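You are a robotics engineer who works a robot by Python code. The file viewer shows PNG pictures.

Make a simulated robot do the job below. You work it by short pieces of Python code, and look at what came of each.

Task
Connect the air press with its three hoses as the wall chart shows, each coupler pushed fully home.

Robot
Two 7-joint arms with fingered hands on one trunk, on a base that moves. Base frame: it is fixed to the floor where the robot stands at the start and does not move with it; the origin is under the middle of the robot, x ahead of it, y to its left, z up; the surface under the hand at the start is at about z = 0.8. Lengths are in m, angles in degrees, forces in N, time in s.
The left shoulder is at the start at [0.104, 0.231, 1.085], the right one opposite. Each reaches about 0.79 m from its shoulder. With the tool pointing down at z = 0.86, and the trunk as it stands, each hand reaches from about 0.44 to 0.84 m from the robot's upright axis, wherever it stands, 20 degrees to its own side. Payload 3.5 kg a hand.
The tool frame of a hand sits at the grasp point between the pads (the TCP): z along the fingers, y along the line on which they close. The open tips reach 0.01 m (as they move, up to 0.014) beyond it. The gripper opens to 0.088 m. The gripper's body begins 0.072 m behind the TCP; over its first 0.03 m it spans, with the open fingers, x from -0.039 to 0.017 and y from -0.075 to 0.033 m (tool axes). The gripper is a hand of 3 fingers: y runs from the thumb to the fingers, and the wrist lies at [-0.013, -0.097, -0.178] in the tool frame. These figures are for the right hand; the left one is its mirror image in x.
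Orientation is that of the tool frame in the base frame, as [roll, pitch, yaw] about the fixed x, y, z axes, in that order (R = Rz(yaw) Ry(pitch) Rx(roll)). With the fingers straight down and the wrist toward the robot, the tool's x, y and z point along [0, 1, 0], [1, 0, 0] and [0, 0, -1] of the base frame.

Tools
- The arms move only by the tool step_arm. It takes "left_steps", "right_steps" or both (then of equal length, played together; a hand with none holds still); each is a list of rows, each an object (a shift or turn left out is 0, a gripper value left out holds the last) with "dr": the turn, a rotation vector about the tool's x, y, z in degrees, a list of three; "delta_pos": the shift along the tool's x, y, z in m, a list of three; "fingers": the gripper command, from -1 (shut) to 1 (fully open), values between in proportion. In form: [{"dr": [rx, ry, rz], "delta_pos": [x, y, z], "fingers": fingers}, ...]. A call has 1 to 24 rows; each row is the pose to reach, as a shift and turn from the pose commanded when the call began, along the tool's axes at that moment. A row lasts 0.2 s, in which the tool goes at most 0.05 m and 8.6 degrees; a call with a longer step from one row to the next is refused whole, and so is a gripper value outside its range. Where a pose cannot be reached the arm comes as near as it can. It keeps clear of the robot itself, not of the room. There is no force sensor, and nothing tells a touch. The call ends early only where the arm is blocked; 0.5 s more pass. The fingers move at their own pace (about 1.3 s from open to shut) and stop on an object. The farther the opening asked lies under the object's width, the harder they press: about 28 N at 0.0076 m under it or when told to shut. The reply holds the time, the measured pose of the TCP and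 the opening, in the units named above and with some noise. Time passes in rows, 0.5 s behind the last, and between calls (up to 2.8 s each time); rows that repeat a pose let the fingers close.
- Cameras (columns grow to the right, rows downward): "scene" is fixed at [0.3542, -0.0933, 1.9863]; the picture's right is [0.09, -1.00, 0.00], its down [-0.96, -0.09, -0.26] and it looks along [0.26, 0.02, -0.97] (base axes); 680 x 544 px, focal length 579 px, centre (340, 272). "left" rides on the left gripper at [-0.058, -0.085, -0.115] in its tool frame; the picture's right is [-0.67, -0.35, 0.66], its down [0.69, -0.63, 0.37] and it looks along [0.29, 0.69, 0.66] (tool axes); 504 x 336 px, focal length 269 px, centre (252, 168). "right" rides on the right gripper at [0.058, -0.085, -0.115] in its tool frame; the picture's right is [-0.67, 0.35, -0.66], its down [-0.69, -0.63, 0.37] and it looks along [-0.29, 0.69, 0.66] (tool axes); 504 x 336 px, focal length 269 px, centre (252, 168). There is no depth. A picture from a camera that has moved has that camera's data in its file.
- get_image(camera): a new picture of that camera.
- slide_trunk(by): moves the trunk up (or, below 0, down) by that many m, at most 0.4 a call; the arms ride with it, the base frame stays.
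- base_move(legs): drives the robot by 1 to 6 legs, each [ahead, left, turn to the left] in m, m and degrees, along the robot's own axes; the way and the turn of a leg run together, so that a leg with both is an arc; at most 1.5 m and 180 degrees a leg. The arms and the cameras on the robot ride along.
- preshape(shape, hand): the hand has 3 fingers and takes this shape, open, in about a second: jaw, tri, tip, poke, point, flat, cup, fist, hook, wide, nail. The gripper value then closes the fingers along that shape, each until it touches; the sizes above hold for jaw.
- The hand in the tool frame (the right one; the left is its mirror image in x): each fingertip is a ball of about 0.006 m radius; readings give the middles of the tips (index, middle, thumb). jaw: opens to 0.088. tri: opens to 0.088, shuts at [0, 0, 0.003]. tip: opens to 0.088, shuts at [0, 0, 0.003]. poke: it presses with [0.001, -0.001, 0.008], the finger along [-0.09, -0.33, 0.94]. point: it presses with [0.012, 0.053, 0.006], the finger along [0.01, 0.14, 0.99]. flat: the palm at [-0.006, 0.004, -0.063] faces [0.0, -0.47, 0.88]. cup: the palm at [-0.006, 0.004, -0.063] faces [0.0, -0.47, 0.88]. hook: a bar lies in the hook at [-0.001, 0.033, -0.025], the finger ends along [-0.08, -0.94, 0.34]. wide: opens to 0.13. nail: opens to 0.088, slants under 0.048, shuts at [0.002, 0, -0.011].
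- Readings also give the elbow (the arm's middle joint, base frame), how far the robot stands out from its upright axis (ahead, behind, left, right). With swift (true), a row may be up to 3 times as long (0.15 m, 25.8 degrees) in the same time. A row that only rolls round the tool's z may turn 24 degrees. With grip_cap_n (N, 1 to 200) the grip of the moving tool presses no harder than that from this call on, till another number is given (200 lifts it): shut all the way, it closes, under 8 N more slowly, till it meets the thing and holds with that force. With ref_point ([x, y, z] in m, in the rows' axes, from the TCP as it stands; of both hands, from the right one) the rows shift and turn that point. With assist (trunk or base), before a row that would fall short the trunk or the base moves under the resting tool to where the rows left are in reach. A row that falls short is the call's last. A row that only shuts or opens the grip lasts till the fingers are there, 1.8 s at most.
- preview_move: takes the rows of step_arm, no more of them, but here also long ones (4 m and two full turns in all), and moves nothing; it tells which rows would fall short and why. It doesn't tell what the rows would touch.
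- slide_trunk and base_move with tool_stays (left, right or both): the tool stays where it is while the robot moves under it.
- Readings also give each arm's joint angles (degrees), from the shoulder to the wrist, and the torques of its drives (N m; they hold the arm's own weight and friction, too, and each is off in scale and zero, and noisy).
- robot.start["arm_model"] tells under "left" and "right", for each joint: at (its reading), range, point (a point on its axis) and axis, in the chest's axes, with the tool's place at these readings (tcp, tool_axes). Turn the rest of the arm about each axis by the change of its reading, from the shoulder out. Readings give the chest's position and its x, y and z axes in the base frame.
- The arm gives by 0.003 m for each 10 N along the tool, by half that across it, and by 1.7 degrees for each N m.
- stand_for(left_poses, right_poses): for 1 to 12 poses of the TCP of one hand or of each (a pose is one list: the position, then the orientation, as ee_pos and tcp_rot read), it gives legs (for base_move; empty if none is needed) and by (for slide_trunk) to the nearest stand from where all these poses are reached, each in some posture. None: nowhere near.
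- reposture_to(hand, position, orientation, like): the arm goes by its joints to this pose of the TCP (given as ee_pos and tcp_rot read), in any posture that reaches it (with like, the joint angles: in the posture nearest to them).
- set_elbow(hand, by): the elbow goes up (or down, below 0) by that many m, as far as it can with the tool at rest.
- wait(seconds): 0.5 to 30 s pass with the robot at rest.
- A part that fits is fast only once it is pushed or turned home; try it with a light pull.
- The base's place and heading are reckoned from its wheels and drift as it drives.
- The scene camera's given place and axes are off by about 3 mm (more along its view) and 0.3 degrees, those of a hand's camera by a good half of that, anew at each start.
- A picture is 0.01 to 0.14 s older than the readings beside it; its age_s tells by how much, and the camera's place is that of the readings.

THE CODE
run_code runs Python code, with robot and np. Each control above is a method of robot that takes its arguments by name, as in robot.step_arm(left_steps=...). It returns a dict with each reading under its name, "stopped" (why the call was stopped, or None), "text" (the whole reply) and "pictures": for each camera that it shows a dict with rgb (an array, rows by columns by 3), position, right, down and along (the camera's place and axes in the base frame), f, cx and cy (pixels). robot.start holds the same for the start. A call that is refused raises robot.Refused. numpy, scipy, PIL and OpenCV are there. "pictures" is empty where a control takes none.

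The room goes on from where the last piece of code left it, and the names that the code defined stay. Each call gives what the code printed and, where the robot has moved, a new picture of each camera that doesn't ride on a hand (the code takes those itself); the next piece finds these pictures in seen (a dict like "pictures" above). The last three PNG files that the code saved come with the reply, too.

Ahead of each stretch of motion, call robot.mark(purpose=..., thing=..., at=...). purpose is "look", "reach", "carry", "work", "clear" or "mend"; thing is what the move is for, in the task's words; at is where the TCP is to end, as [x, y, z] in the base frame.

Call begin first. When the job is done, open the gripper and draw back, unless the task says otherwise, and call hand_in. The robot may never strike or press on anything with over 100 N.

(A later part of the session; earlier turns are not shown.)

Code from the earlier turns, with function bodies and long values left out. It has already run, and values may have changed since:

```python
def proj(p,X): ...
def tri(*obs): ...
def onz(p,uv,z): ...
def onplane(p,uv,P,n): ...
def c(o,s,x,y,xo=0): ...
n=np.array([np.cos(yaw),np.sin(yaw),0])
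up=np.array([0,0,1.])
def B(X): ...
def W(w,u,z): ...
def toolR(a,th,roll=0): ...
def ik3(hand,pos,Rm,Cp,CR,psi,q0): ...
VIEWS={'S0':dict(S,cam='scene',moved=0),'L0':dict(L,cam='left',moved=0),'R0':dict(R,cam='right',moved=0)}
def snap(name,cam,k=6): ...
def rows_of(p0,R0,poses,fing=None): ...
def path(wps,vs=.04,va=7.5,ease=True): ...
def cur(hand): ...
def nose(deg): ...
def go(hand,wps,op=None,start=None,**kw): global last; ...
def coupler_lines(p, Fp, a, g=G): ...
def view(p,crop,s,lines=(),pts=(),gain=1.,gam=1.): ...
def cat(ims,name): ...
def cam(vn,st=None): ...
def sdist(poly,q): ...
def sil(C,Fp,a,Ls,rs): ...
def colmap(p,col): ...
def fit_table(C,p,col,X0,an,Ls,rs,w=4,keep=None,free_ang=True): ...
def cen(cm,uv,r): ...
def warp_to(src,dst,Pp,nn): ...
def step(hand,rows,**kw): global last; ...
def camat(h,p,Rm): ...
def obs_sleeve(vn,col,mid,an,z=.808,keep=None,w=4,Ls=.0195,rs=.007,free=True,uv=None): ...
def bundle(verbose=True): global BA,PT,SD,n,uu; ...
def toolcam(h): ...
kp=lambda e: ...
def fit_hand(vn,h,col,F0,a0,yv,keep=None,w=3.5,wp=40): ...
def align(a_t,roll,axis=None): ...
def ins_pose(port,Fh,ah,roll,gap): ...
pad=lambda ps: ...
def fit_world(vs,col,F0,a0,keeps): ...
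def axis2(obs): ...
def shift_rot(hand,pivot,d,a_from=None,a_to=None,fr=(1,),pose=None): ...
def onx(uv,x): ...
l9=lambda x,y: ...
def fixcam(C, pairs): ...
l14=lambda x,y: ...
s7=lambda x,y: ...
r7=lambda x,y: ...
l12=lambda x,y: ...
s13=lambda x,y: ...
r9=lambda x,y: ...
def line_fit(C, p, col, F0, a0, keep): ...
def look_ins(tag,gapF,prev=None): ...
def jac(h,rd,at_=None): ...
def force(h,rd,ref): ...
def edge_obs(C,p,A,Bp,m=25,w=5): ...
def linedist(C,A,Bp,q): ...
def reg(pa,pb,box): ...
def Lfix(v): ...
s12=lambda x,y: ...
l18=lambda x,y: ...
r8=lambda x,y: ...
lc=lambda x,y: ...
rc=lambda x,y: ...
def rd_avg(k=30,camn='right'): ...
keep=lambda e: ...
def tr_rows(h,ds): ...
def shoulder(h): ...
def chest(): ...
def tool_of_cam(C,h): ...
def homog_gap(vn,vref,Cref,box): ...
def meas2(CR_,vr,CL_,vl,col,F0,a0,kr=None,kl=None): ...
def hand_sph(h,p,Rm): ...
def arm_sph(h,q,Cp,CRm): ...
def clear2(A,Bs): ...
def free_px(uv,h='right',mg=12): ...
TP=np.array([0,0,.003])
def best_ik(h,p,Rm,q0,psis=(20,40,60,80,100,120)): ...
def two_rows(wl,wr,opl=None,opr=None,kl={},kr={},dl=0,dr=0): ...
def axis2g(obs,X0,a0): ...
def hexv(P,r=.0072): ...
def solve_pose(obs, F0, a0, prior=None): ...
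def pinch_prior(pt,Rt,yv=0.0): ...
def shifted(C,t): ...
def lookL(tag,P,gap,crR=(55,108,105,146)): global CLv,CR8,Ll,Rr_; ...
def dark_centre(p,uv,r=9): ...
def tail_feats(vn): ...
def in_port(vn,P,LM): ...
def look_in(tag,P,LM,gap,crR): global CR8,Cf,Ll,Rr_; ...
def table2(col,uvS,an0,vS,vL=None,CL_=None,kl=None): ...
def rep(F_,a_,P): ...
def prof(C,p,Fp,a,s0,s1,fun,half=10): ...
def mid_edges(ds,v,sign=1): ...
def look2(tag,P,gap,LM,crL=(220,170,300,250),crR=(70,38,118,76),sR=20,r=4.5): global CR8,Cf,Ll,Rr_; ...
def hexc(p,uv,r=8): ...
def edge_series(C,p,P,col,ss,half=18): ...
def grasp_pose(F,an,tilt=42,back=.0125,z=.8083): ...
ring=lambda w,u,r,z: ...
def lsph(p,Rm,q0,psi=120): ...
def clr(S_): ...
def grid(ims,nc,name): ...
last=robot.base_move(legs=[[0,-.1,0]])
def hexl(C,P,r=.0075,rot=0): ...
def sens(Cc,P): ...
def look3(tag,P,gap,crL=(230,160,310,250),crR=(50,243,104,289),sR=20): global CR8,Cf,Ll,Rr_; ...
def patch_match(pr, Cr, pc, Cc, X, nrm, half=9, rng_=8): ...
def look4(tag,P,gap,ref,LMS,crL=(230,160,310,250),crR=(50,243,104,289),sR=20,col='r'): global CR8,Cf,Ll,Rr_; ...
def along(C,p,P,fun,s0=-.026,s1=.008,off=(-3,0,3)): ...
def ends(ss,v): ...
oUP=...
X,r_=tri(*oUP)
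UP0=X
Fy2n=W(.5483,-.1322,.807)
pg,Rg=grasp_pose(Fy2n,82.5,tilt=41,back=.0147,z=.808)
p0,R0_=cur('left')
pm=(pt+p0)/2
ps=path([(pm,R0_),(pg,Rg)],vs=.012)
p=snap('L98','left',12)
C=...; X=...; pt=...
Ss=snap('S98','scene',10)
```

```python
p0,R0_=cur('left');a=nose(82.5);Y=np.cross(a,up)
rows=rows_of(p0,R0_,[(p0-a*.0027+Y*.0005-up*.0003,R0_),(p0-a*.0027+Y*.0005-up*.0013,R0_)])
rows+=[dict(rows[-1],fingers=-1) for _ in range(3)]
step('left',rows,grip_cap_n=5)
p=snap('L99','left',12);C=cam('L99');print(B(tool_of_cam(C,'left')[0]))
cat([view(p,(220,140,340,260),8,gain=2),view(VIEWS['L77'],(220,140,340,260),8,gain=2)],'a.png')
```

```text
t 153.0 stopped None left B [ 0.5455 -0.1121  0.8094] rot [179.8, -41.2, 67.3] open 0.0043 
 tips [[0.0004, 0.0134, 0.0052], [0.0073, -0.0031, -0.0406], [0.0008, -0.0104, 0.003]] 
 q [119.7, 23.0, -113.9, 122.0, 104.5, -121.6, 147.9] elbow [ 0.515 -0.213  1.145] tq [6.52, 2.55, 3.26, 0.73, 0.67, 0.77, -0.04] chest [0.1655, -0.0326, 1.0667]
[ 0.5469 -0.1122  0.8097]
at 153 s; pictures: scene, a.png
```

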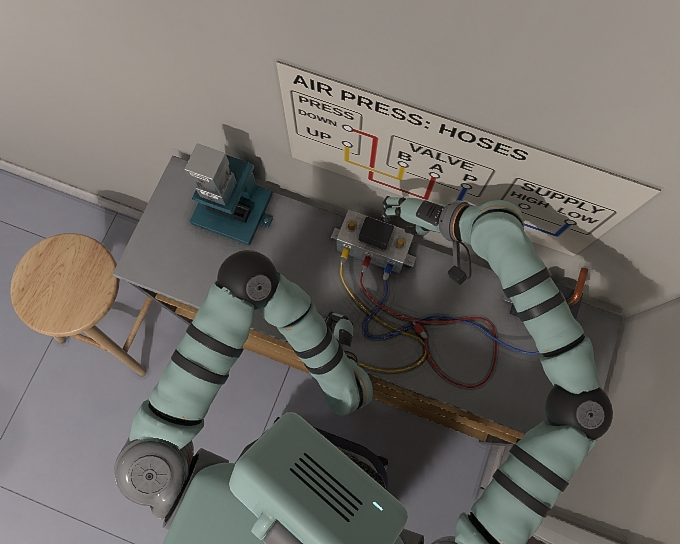

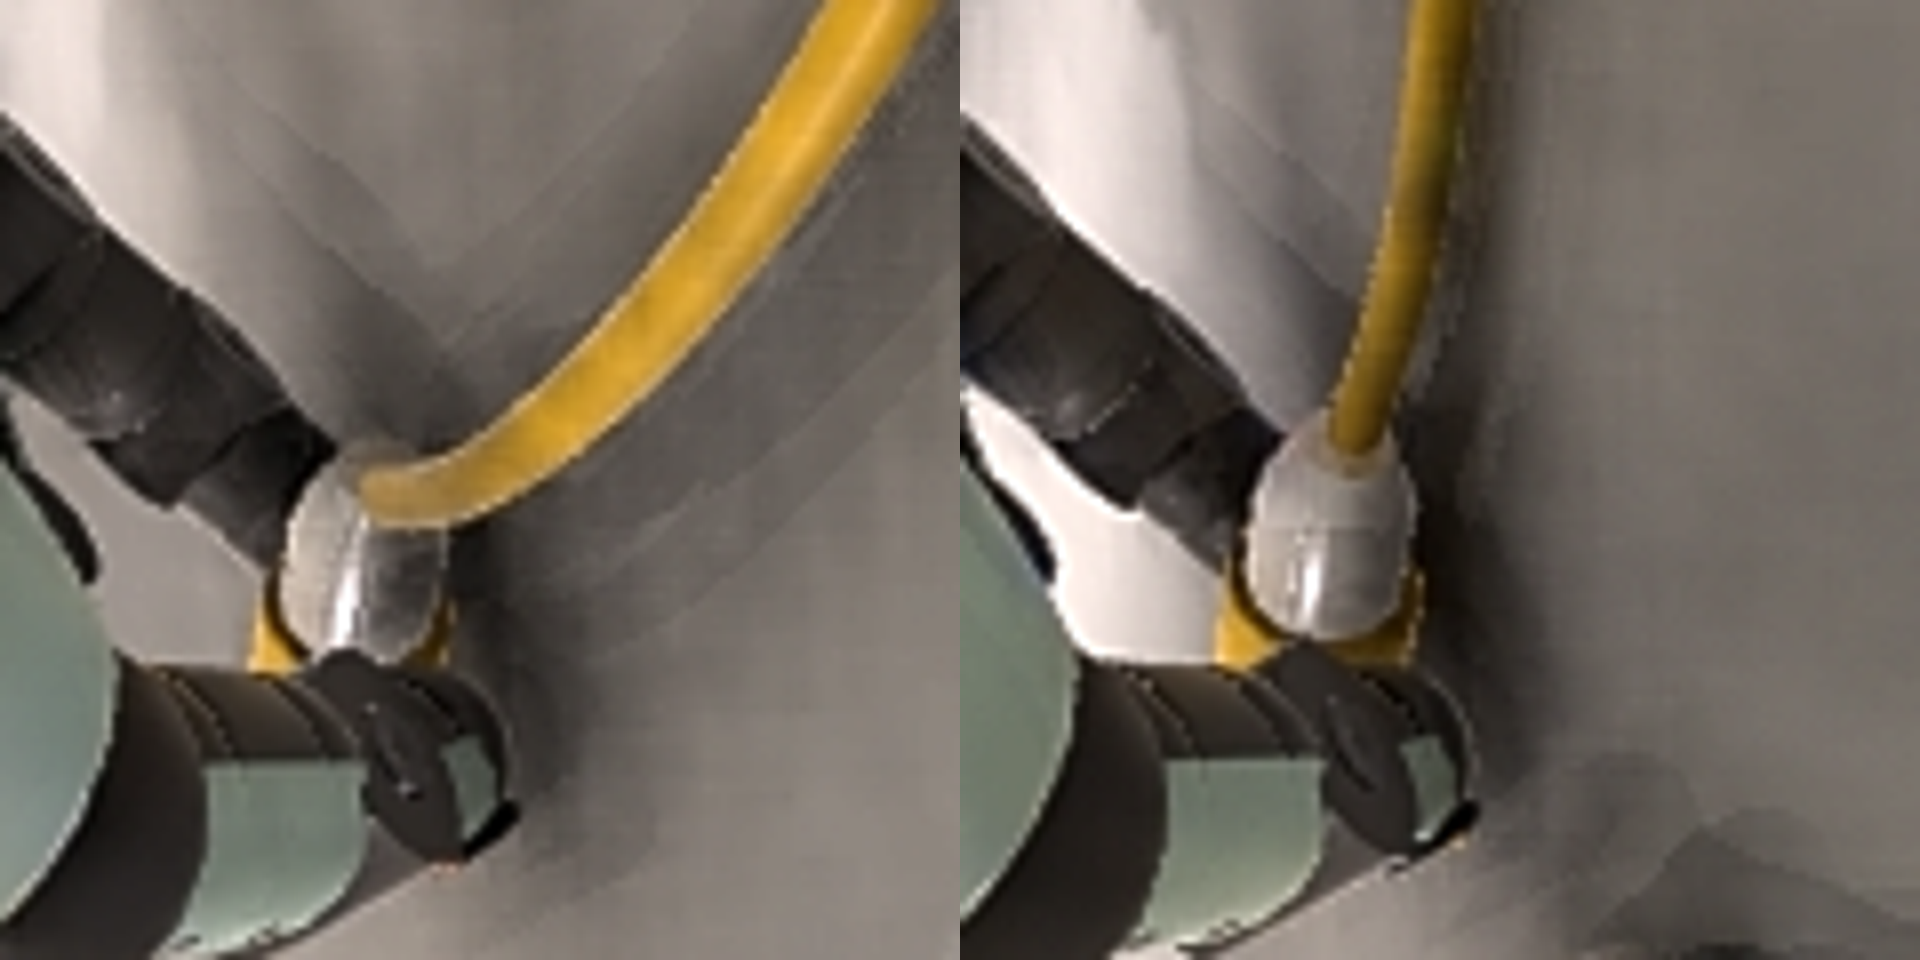

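```python
t_=np.radians(34);aL=np.array([np.cos(t_),0,np.sin(t_)]);FhL=np.array([0,.0008,.004])+aL*.015
pi_,Ri=ins_pose(UP0,FhL,aL,0,.032);pi_=pi_+up*.003;print(B(pi_))
p0,R0_=cur('left')
wps=[(p0+W(0,-.002,.016),toolR(nose(81),41)),(W(.552,-.17,.865),toolR(nose(63),39.5)),(W(.572,-.31,.93),toolR(nose(25),36)),(pi_+W(-.018,.012,0),toolR(nose(4),34.3)),(pi_,Ri)]
robot.mark(purpose='carry',thing='yellow hose coupler to press UP',at=[float(v) for v in pi_])
go('left',wps,vs=.025,va=7.8)
Rr_=snap('R100','right',30);Ll=snap('L100','left',12);C=cam('L100');CR8=cam('R100');snap('S100','scene',8)
cat([view(Ll,(100,100,400,336),4,pts=[proj(C,UP0),proj(C,PT['pressDN'])],gain=1.6),view(Rr_,(130,5,250,125),6,pts=[proj(CR8,UP0)],gain=1.5)],'a.png')
```

```text
[ 0.6249 -0.395   0.9492]
left hand would fall short: row 5, 6, 7, 8, 9, 10, 11, 12, 13, 14, 15, 16 (row 5: joint 4 at its end (1 is at the shoulder); short by 0.009 m and 2.0 degrees; another posture of the arm reaches the last pose; with assist the robot looks for a place from which the rows are in reach)
left fingertips at the last pose, as now bent (base frame): [[0.71, 0.2, 0.941], [0.696, 0.22, 0.983], [0.715, 0.223, 0.943]]
at 153 s; pictures: scene, a.png
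```

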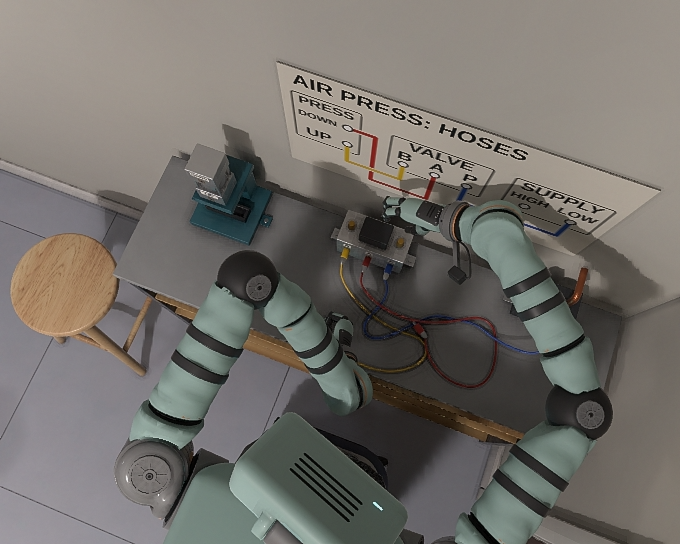

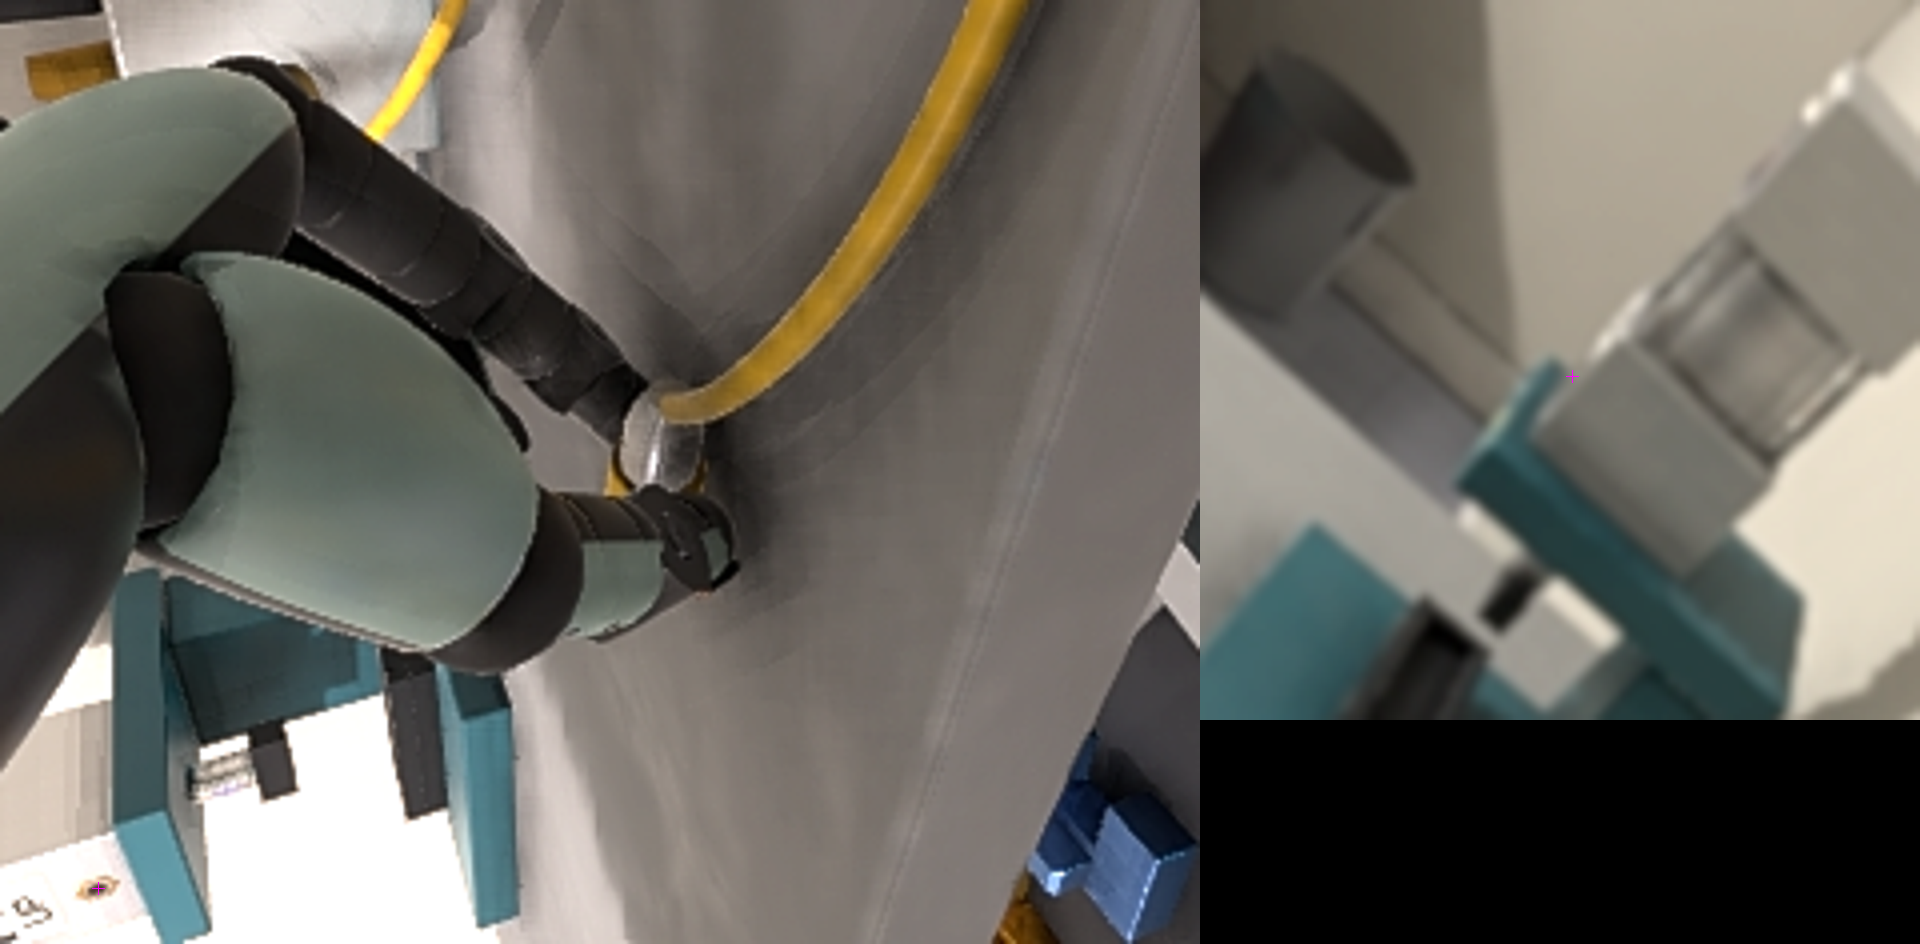

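```python
p0,R0_=cur('left')
def tryp(wps,extra=True,**kw):
    ps=path([(p0,R0_)]+wps,**kw)
    if extra: ps=ps+[(wps[-1][0]+n*.03,wps[-1][1]),(wps[-1][0]+n*.06,wps[-1][1])]
    print(len(ps),robot.preview_move(left_steps=rows_of(p0,R0_,ps))['text'].split('\n')[0])
for w1,w2 in ((.585,.605),(.60,.62),(.615,.625)):
    wps=[(p0+W(0.002,-.001,.016),toolR(nose(80),41)),(W(w1,-.155,.865),toolR(nose(55),39.5)),(W(w2,-.29,.925),toolR(nose(20),36)),(pi_+W(-.004,.025,-.002),toolR(nose(4),34.3)),(pi_,Ri)]
    tryp(wps,vs=.025,va=7.8)
Cp,CRm=chest()
for psi in (60,80,100,120,135):
    for k,P in (('UP',UP0),('DN',PT['pressDN'])):
        p_,R_=ins_pose(P,FhL,aL,0,-.015);q,err,el,mg=ik3('left',p_,R_,Cp,CRm,psi,np.array([80,80,-60,100,120,-60,-50.]));print(psi,k,q.round(0),round(err,1),B(el).round(3))
```

```text
18 every row is in reach
18 every row is in reach
18 every row is in reach
60 UP [ 37.  71.   3.  94. 130. -92. -58.] 0.0 [ 0.322 -0.525  0.984]
60 DN [ 49.  77.  -1.  89. 138. -98. -52.] 0.0 [ 0.34  -0.527  1.032]
80 UP [ 39.  85. -13.  94. 139. -74. -70.] 0.0 [ 0.305 -0.541  1.047]
80 DN [ 54.  91. -20.  90. 147. -81. -65.] 0.0 [ 0.315 -0.537  1.091]
100 UP [ 62.  98. -50.  96. 153. -59. -86.] 0.0 [ 0.3   -0.538  1.118]
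100 DN [101. 101. -82.  92. 161. -67. -82.] 0.0 [ 0.301 -0.528  1.161]
120 UP [ 138.   96. -141.   95.  175.  -49. -110.] 0.0 [ 0.312 -0.513  1.193]
120 DN [ 159.   93. -156.   90.  181.  -58. -103.] 0.0 [ 0.303 -0.499  1.228]
135 UP [ 153.   86. -166.   94.  198.  -47. -127.] 0.0 [ 0.329 -0.486  1.234]
135 DN [ 166.   83. -173.   89.  200.  -57. -117.] 0.0 [ 0.314 -0.47   1.266]
at 153 s; pictures: scene
```

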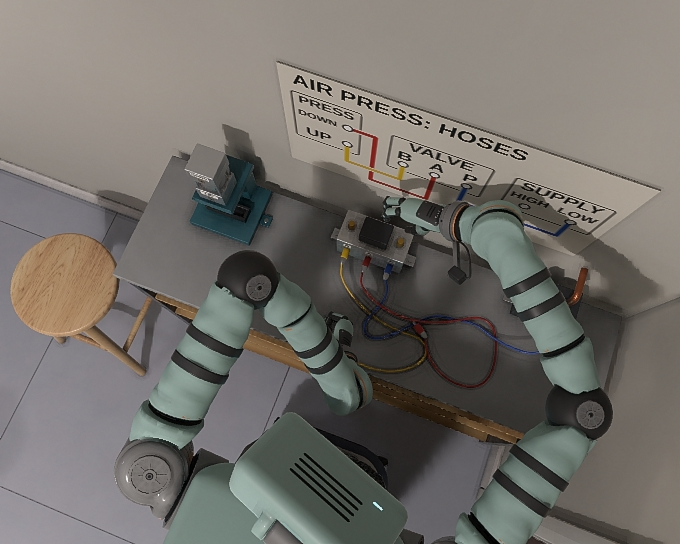

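```python
wps=[(p0+W(0.002,-.001,.016),toolR(nose(80),41)),(W(.595,-.155,.865),toolR(nose(55),39.5)),(W(.615,-.29,.925),toolR(nose(20),36)),(pi_+W(-.004,.025,-.002),toolR(nose(4),34.3)),(pi_,Ri)]
go('left',wps,vs=.025,va=7.8)
Rr_=snap('R100','right',30);Ll=snap('L100','left',12);C=cam('L100');CR8=cam('R100');snap('S100','scene',8)
cat([view(Ll,(100,100,400,336),4,pts=[proj(C,UP0),proj(C,PT['pressDN'])],gain=1.6),view(Rr_,(130,5,250,125),6,pts=[proj(CR8,UP0)],gain=1.5)],'a.png')
```

```text
t 157.2 stopped None left B [ 0.6276 -0.3973  0.9444] rot [179.4, -34.0, -15.2] open 0.0055 
 tips [[-0.0013, 0.0106, 0.0042], [0.0084, -0.0018, -0.0447], [-0.0006, -0.011, 0.0032]] 
 q [117.9, 109.6, -113.1, 106.4, 159.8, -51.2, -96.5] elbow [ 0.255 -0.536  1.161] tq [5.01, 0.08, 5.12, -0.62, 0.36, 0.11, -0.09] chest [0.1658, -0.0299, 1.0662]
at 157 s; pictures: scene, a.png
```

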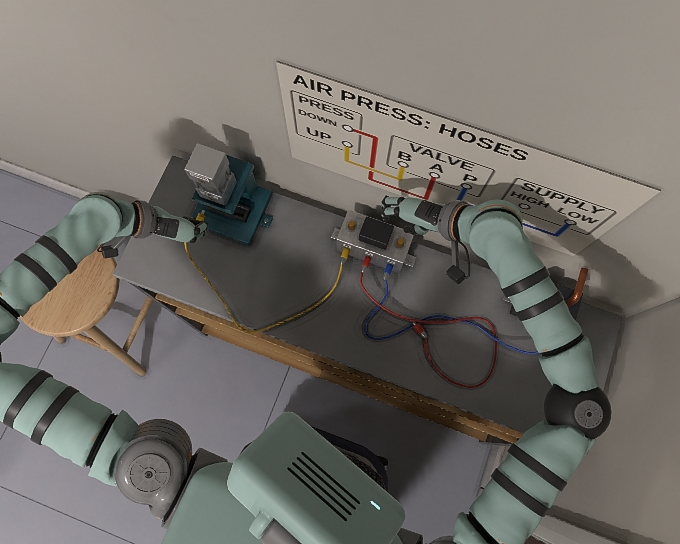

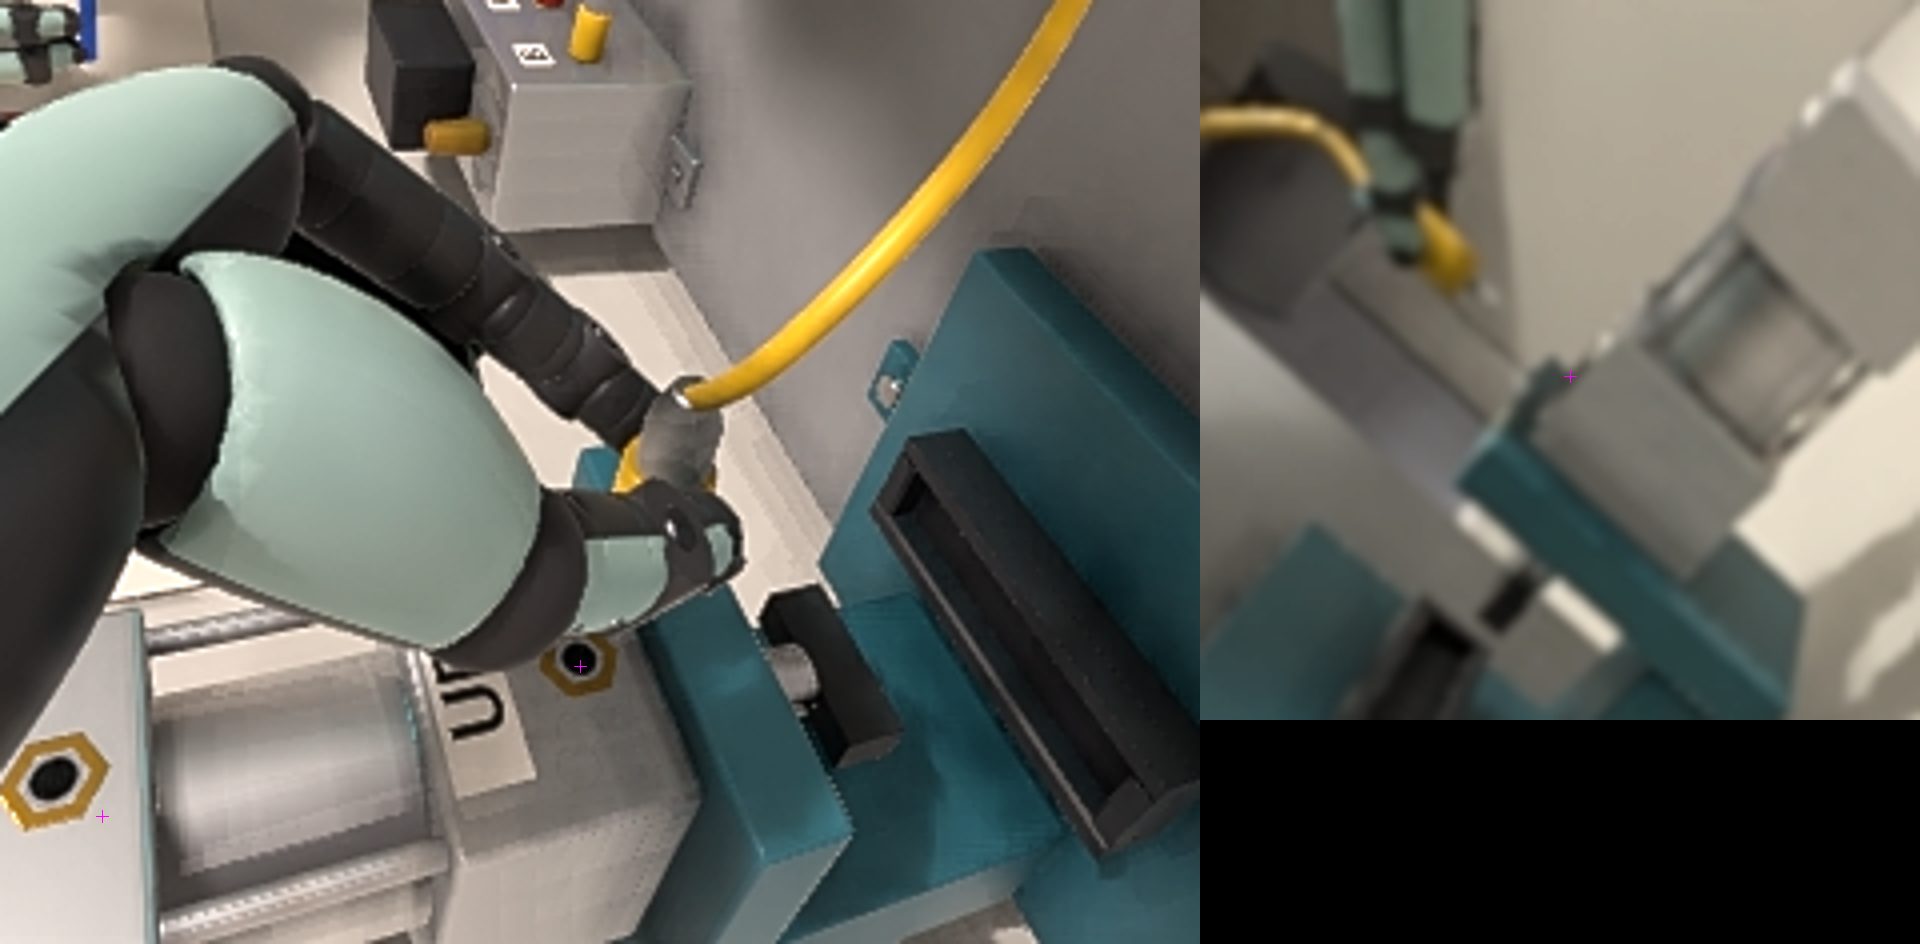

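```python
uU=dark_centre(Ll,c((100,100),4,579,659),5.5);uD=dark_centre(Ll,c((100,100),4,55,779),7.5);print(uU,uD)
o97=[(cam(k),dark_centre(VIEWS[k],proj(cam(k),UP0),2.2)) for k in ('L97','L98','L99')]
X,r_=tri(*([(C,uU)]*3+o97+oUP[:3]));print('UP',B(X).round(4),r_)
oD=[(C,uD)]*3+[(cam('L0'),c((235,135),9,160,295)),(cam('L97'),c((60,240),8,1078,768,960))]
Xd,r_=tri(*oD);print('DN',B(Xd).round(4),r_)
for w_ in (.681,.682,.683,.684,.685): print(w_,B(onplane(C,uU,W(w_,0,0),n)).round(4),B(onplane(C,uD,W(w_,0,0),n)).round(4))
pU=X;Cf=fixcam(C,[(pU,uU)]);g0=.038
cat([view(Ll,(235,180,295,280),10,coupler_lines(Cf,pU-n*g0,n),pts=[proj(Cf,pU-n*(g0+.0326)),proj(Cf,pU-n*(g0+.0191))],gain=2),view(Rr_,(150,28,210,88),16,coupler_lines(CR8,pU-n*g0,n),pts=[proj(CR8,pU)],gain=1.6)],'a.png')
Cs=cam('S100');view(VIEWS['S100'],(175,170,245,245),14,coupler_lines(Cs,pU-n*g0,n),pts=[proj(Cs,pU),proj(Cs,Xd)],gain=1.6).save('b.png')
```

```text
[244.8428 264.8257] [113.394  294.7707]
UP [ 0.6826 -0.3932  0.9428] [array([-0.1,  0.4]), array([-0.1,  0.4]), array([-0.1,  0.4]), array([0.1, 0.2]), array([-0.3,  0.2]), array([ 0.6, -0.5]), array([ 0.4, -0.7]), array([0.4, 1.5]), array([-0.3, -0.2])]
DN [ 0.6817 -0.3935  1.0247] [array([0.3, 0.3]), array([0.3, 0.3]), array([0.3, 0.3]), array([ 0.3, -0.4]), array([-0.5,  0.8])]
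0.681 [ 0.681  -0.3938  0.9432] [ 0.681  -0.3936  1.0247]
0.682 [ 0.682  -0.3933  0.9429] [ 0.682  -0.3931  1.0248]
0.683 [ 0.683  -0.3927  0.9425] [ 0.683  -0.3926  1.025 ]
0.684 [ 0.684  -0.3922  0.9421] [ 0.684  -0.392   1.0251]
0.685 [ 0.685  -0.3917  0.9417] [ 0.685  -0.3915  1.0252]
cam fix mm [-0.1  0.2 -0.1] [-0.01 -0.    0.  ] res [-0.  0.]
at 157 s; pictures: a.png, b.png
```

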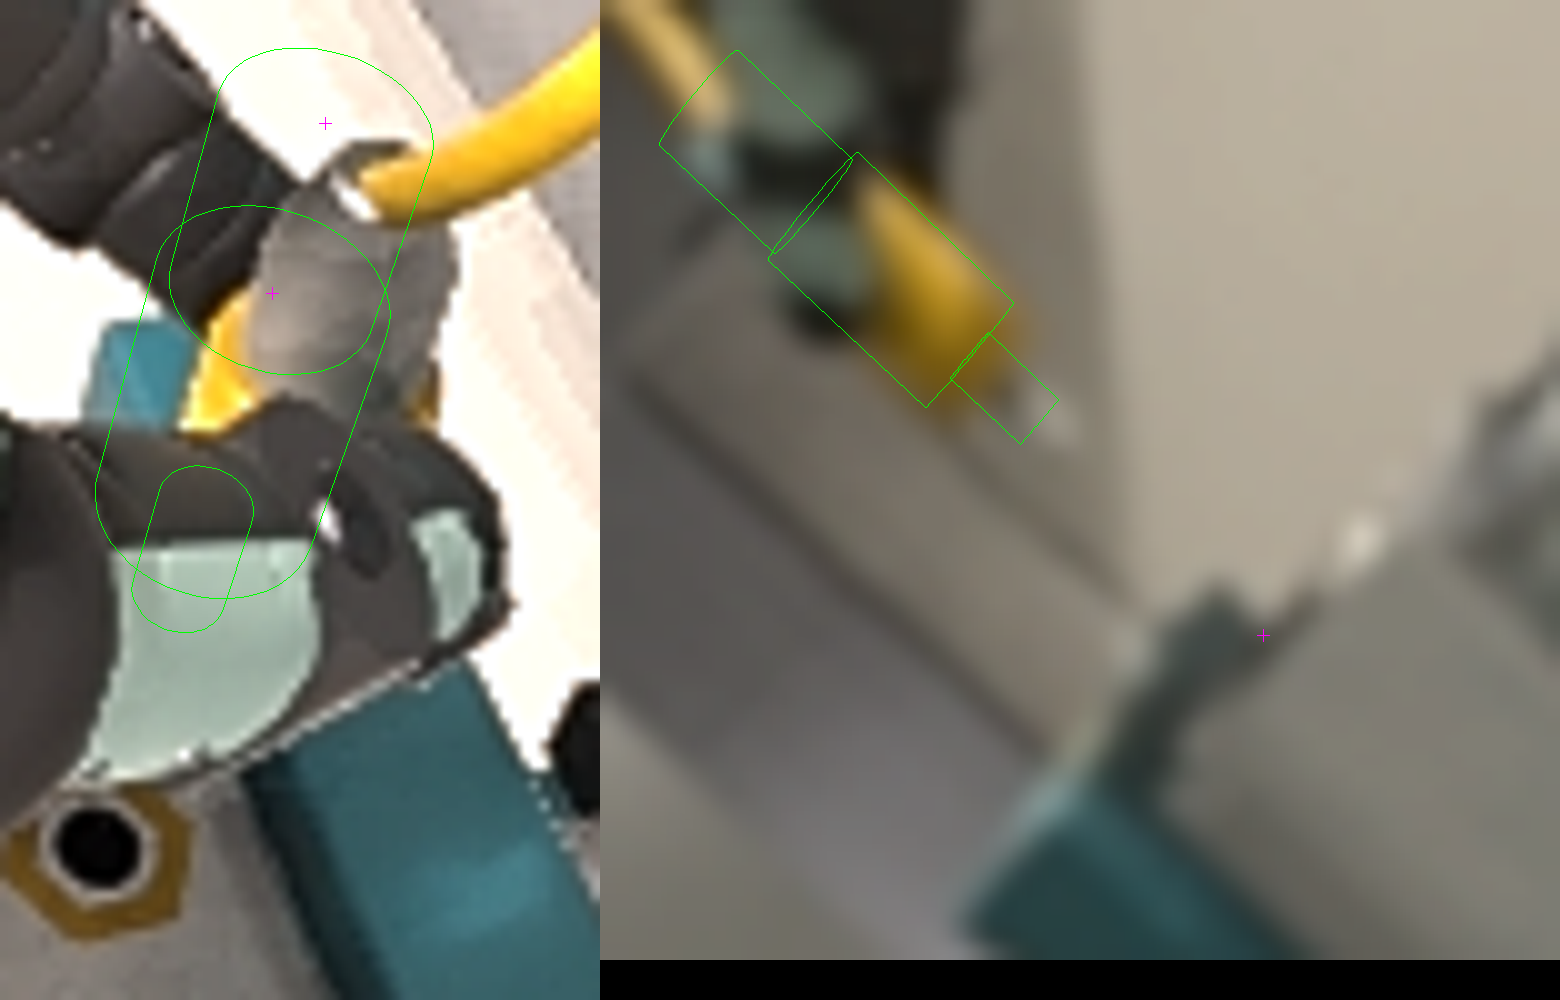

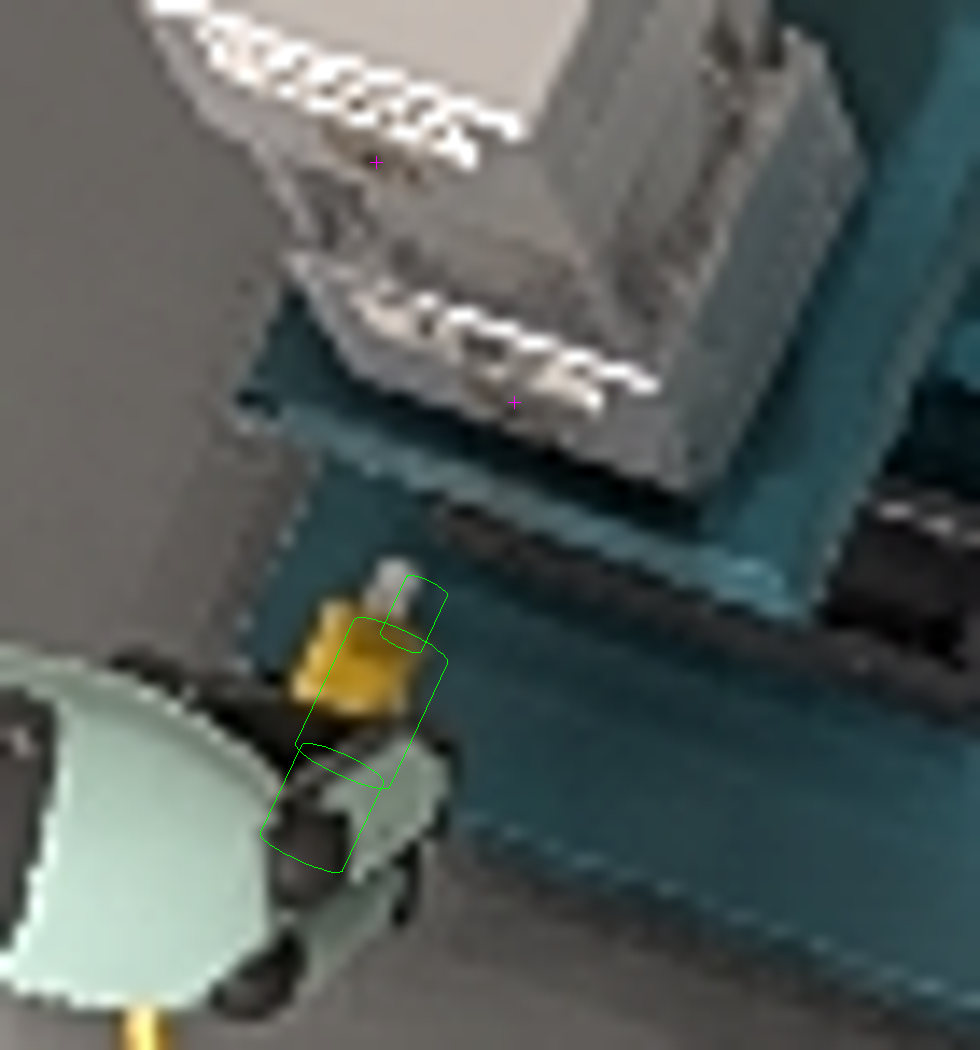

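```python
pt,Rt=tool_of_cam(Cf,'left');print('tcp',B(pt-pU));Fm=pU+W(-.0357,-.004,-.0015)
print('R',sens(CR8,Fm).tolist(),'L',sens(Cf,Fm-n*.02).tolist(),'S',sens(Cs,Fm).tolist())
for nm,Cc,pp,hf in (('R',CR8,Rr_,8),('S',Cs,VIEWS['S100'],8)):
    for s0,s1 in ((-.009,-.007),(-.006,-.004),(-.003,-.0015)):
        ds,v,e=prof(Cc,pp,Fm,n,s0,s1,lambda a:a[...,0]-a[...,2],half=hf);m_=mid_edges(ds,v,1);print(nm,np.round(m_,2),round(np.mean(m_),2))
obs=[(Cf,-.0326,c((235,180),10,378,183),.4,.6),(Cf,-.0191,c((235,180),10,340,358),.4,1.0),(CR8,0,c((150,28),16,985,372,600),.35,.4),(CR8,.0075,c((150,28),16,1052,425,600),.4,1),(Cs,0,c((175,170),14,378,617),.3,.6),(Cs,.0078,c((175,170),14,398,572),.3,1),(Cs,-.010,c((175,170),14,348,685),.3,3)]
F_,a_=solve_pose(obs,Fm,n,pinch_prior(pt,Rt,0));rep(F_,a_,pU);print(Rt.T@(F_-pt),Rt.T@a_)
cat([view(Ll,(235,180,295,280),10,coupler_lines(Cf,F_,a_),pts=[proj(Cf,F_-a_*.0326),proj(Cf,F_-a_*.0191)],gain=2),view(Rr_,(150,28,210,88),16,coupler_lines(CR8,F_,a_),pts=[proj(CR8,pU)],gain=1.6)],'a.png')
```

```text
tcp [-0.054  -0.0031  0.002 ]
R [[-0.0, 0.21, -0.58], [0.68, -0.0, -0.04]] L [[0.0, 1.06, 1.43], [1.24, -1.05, 0.75]] S [[-0.0, 0.5, -0.19], [0.5, 0.05, 0.12]]
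R [-4.08  4.16] 0.04
R [-3.97  3.62] -0.17
R [-3.96  3.51] -0.22
S [-3.98  3.23] -0.37
S [-4.05  3.31] -0.37
S [-4.08  3.36] -0.36
res [ 0.1  1.2  0.7 -1.9 -0.1 -0.4 -0.3 -1.2 -0.9  0.  -0.1  0.5 -0.1 -0.6
 -1.6 -1.5]
front-port mm [-36.2  -5.3  -2.3] tip [-27.4  -5.8  -2.3] yaw 3.6 pitch 0.4
[ 0.0123 -0.0022  0.0135] [ 0.8298 -0.0623  0.5545]
at 157 s; pictures: a.png
```

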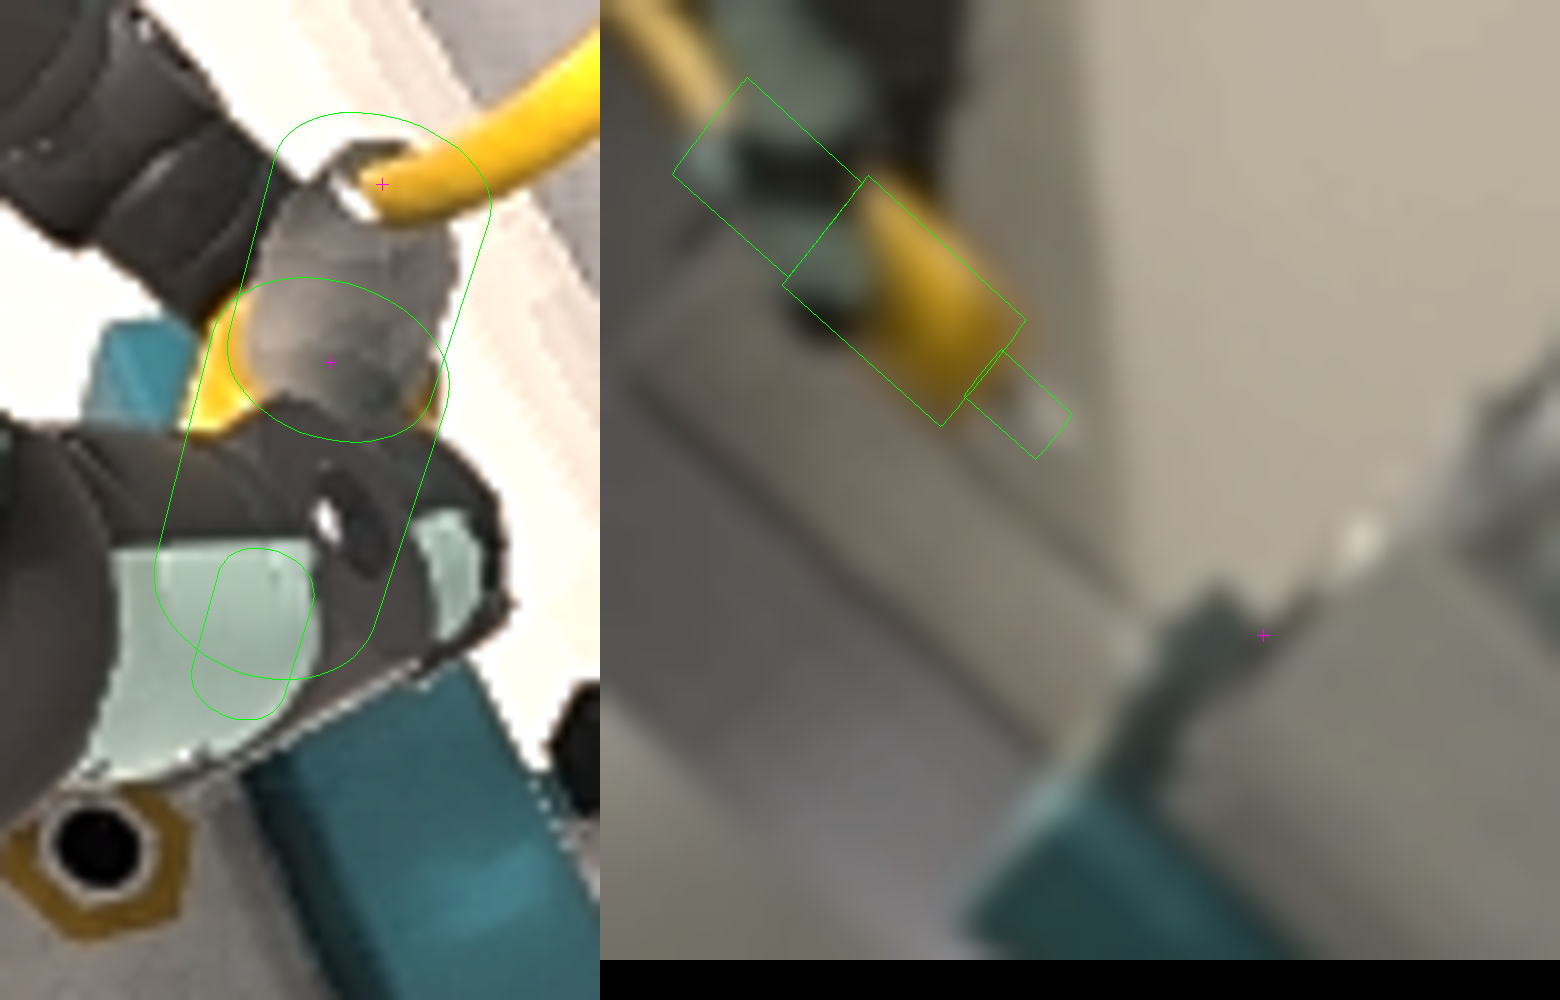

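```python
pt,Rt=cur('left');Fnow=pU+W(-.036,-.005,-.002)
robot.mark(purpose='work',thing='yellow hose coupler into press UP',at=[float(v) for v in pt+W(.043,.005,.002)])
rows=shift_rot('left',Fnow,W(.0245,.005,.002),nose(2.5),n,fr=((.5,.25),(.9,.6),(1,.87),(1,1)))
print(robot.preview_move(left_steps=rows)['text'].split('\n')[0])
step('left',rows,grip_cap_n=10);REFL=[last]
pD=onplane(Cf,uD,pU,n);CU=Cf;Xlab=onplane(Cf,c((100,100),4,500,780),pU,n);print(B(pD))
RREF=('R100',CR8,(205,15,262,85))
def look5(tag,P,gap,LMd,crL=(235,165,305,245),crR=(160,38,210,88),crS=(185,180,235,230),col='y'):
    global Rr_,Ll,Cf,CR8,Ss
    Rr_=snap('R'+tag,'right',30);Ll=snap('L'+tag,'left',10);Ss=snap('S'+tag,'scene',10);C=cam('L'+tag);pairs=[]
    for X,kind in LMd:
        u0=proj(C,X)
        if not(12<u0[0]<492 and 12<u0[1]<324): continue
        uv,s_,t=patch_match(VIEWS[LREF[0]],LREF[1],Ll,C,X,n,half=kind);print('lm',round(s_,3),t.round(2))
        if s_>.85:pairs.append((X,uv))
    Cf=fixcam(C,pairs) if pairs else C
    t=reg(VIEWS[RREF[0]],Rr_,RREF[2]);CR8=shifted(RREF[1],t)
    print('reg',t.round(2),'tcp-port',B(tool_of_cam(Cf,'left')[0]-P).round(4));Fm=P-n*gap
    cat([view(Ll,crL,9,coupler_lines(Cf,Fm,n),pts=[proj(Cf,Fm-n*.0326),proj(Cf,Fm-n*.0191)],gain=2),view(Rr_,crR,14,coupler_lines(CR8,Fm,n),pts=[proj(CR8,P)],gain=1.7),view(Ss,crS,12,coupler_lines(Cs,Fm,n),pts=[proj(Cs,P)],gain=1.6)],'a.png')
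    fun={'y':lambda a:a[...,0]-a[...,2],'r':lambda a:a[...,0]-a[...,1]}[col]
    for nm,Cc,pp in (('R',CR8,Rr_),('S',Cs,Ss)):
        print(nm,'across',[round(np.mean(mid_edges(*prof(Cc,pp,Fm,n,s0,s1,fun,half=8)[:2],1)),2) for s0,s1 in ((-.008,-.006),(-.005,-.003),(-.003,-.0015))])
LREF=('L100',CU);LMU=[(pD,12),(Xlab,9),(onplane(CU,c((100,100),4,455,850),pU,n),9)]
look5('101',pU,.0115,LMU)
```

```text
every row is in reach
t 158.3 stopped None left B [ 0.6514 -0.3915  0.9469] rot [179.9, -34.0, -18.4] open 0.0056 
 tips [[-0.0013, 0.0106, 0.0042], [0.0087, -0.0021, -0.046], [0.0005, -0.0107, 0.004]] 
 q [113.8, 104.7, -108.2, 100.8, 163.8, -54.4, -98.7] elbow [ 0.283 -0.532  1.16 ] tq [5.4, 1.5, 5.17, -0.71, 0.35, 0.17, -0.14] chest [0.167, -0.0308, 1.0641]
[ 0.6826 -0.393   1.025 ]
lm 0.77 [-1.67  1.45]
lm 0.952 [-1.14  1.48]
lm 0.98 [-1.83  2.39]
cam fix mm [ 0.7 -0.5  1. ] [ 0.02  0.02 -0.01] res [-0.2  0.3  0.3 -0.3]
reg [-0.03 -0.01] tcp-port [-0.0301  0.0023  0.0041]
R across [np.float64(-0.39), np.float64(0.02), np.float64(0.03)]
S across [np.float64(0.22), np.float64(0.3), np.float64(0.39)]
at 158 s; pictures: scene, a.png
```

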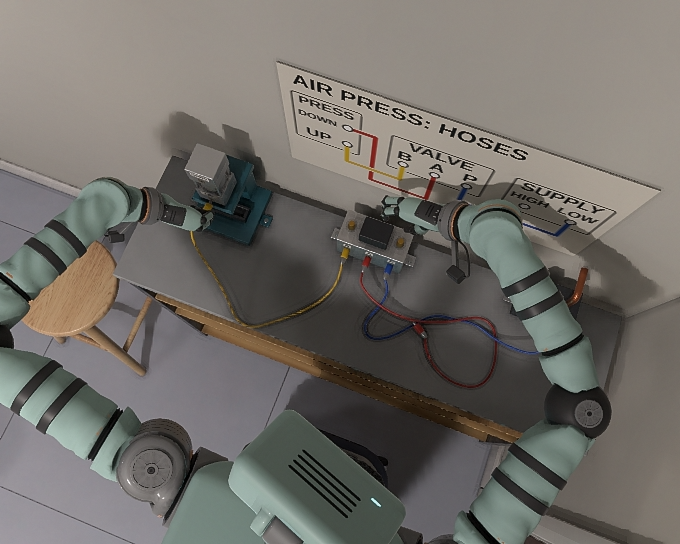

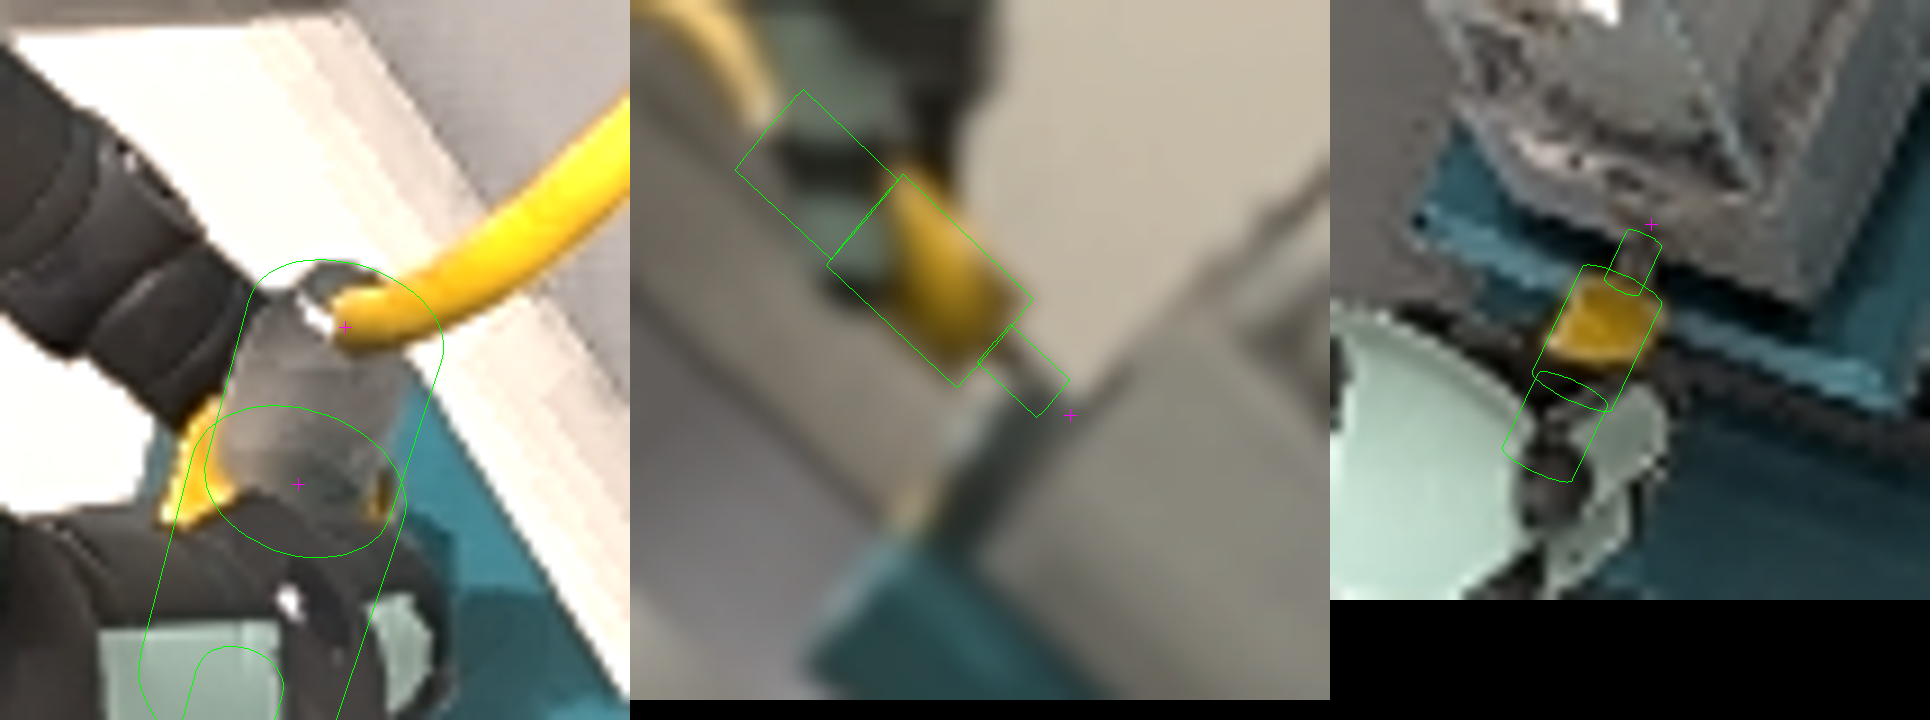

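```python
rows=tr_rows('left',[(.002,-.0008,-.0005),(.005,-.0008,-.0005),(.008,-.0008,-.0006),(.011,-.0009,-.0009),(.014,-.001,-.0012)])
print(robot.preview_move(left_steps=rows)['text'].split('\n')[0])
step('left',rows,grip_cap_n=15);print('F',force('left',last,REFL))
look5('102',pU,.004,LMU)
```

```text
every row is in reach
t 159.8 stopped None left B [ 0.6623 -0.3929  0.9474] rot [179.8, -33.9, -18.5] open 0.0064 
 tips [[-0.0011, 0.0103, 0.0039], [0.0083, -0.0016, -0.0489], [-0.0028, -0.0088, 0.0027]] 
 q [100.1, 102.2, -93.8, 97.8, 163.3, -55.8, -97.3] elbow [ 0.294 -0.533  1.153] tq [6.21, 2.9, 6.5, -2.61, -0.01, 1.31, -0.57] chest [0.1645, -0.0293, 1.0665]
F [ 7.5 -2.8  1.2]
lm 0.363 [-8.78 -6.28]
lm 0.752 [2.16 2.04]
lm 0.975 [0.8  3.08]
cam fix mm [-0.4 -1.2  0.5] [ 0.05 -0.01  0.01] res [-0.  -0.1]
reg [0.07 1.04] tcp-port [-0.0207  0.0022  0.0036]
R across [np.float64(-1.76), np.float64(-1.44), np.float64(-0.33)]
S across [np.float64(-0.2), np.float64(0.18), np.float64(0.1)]
at 160 s; pictures: scene, a.png
```

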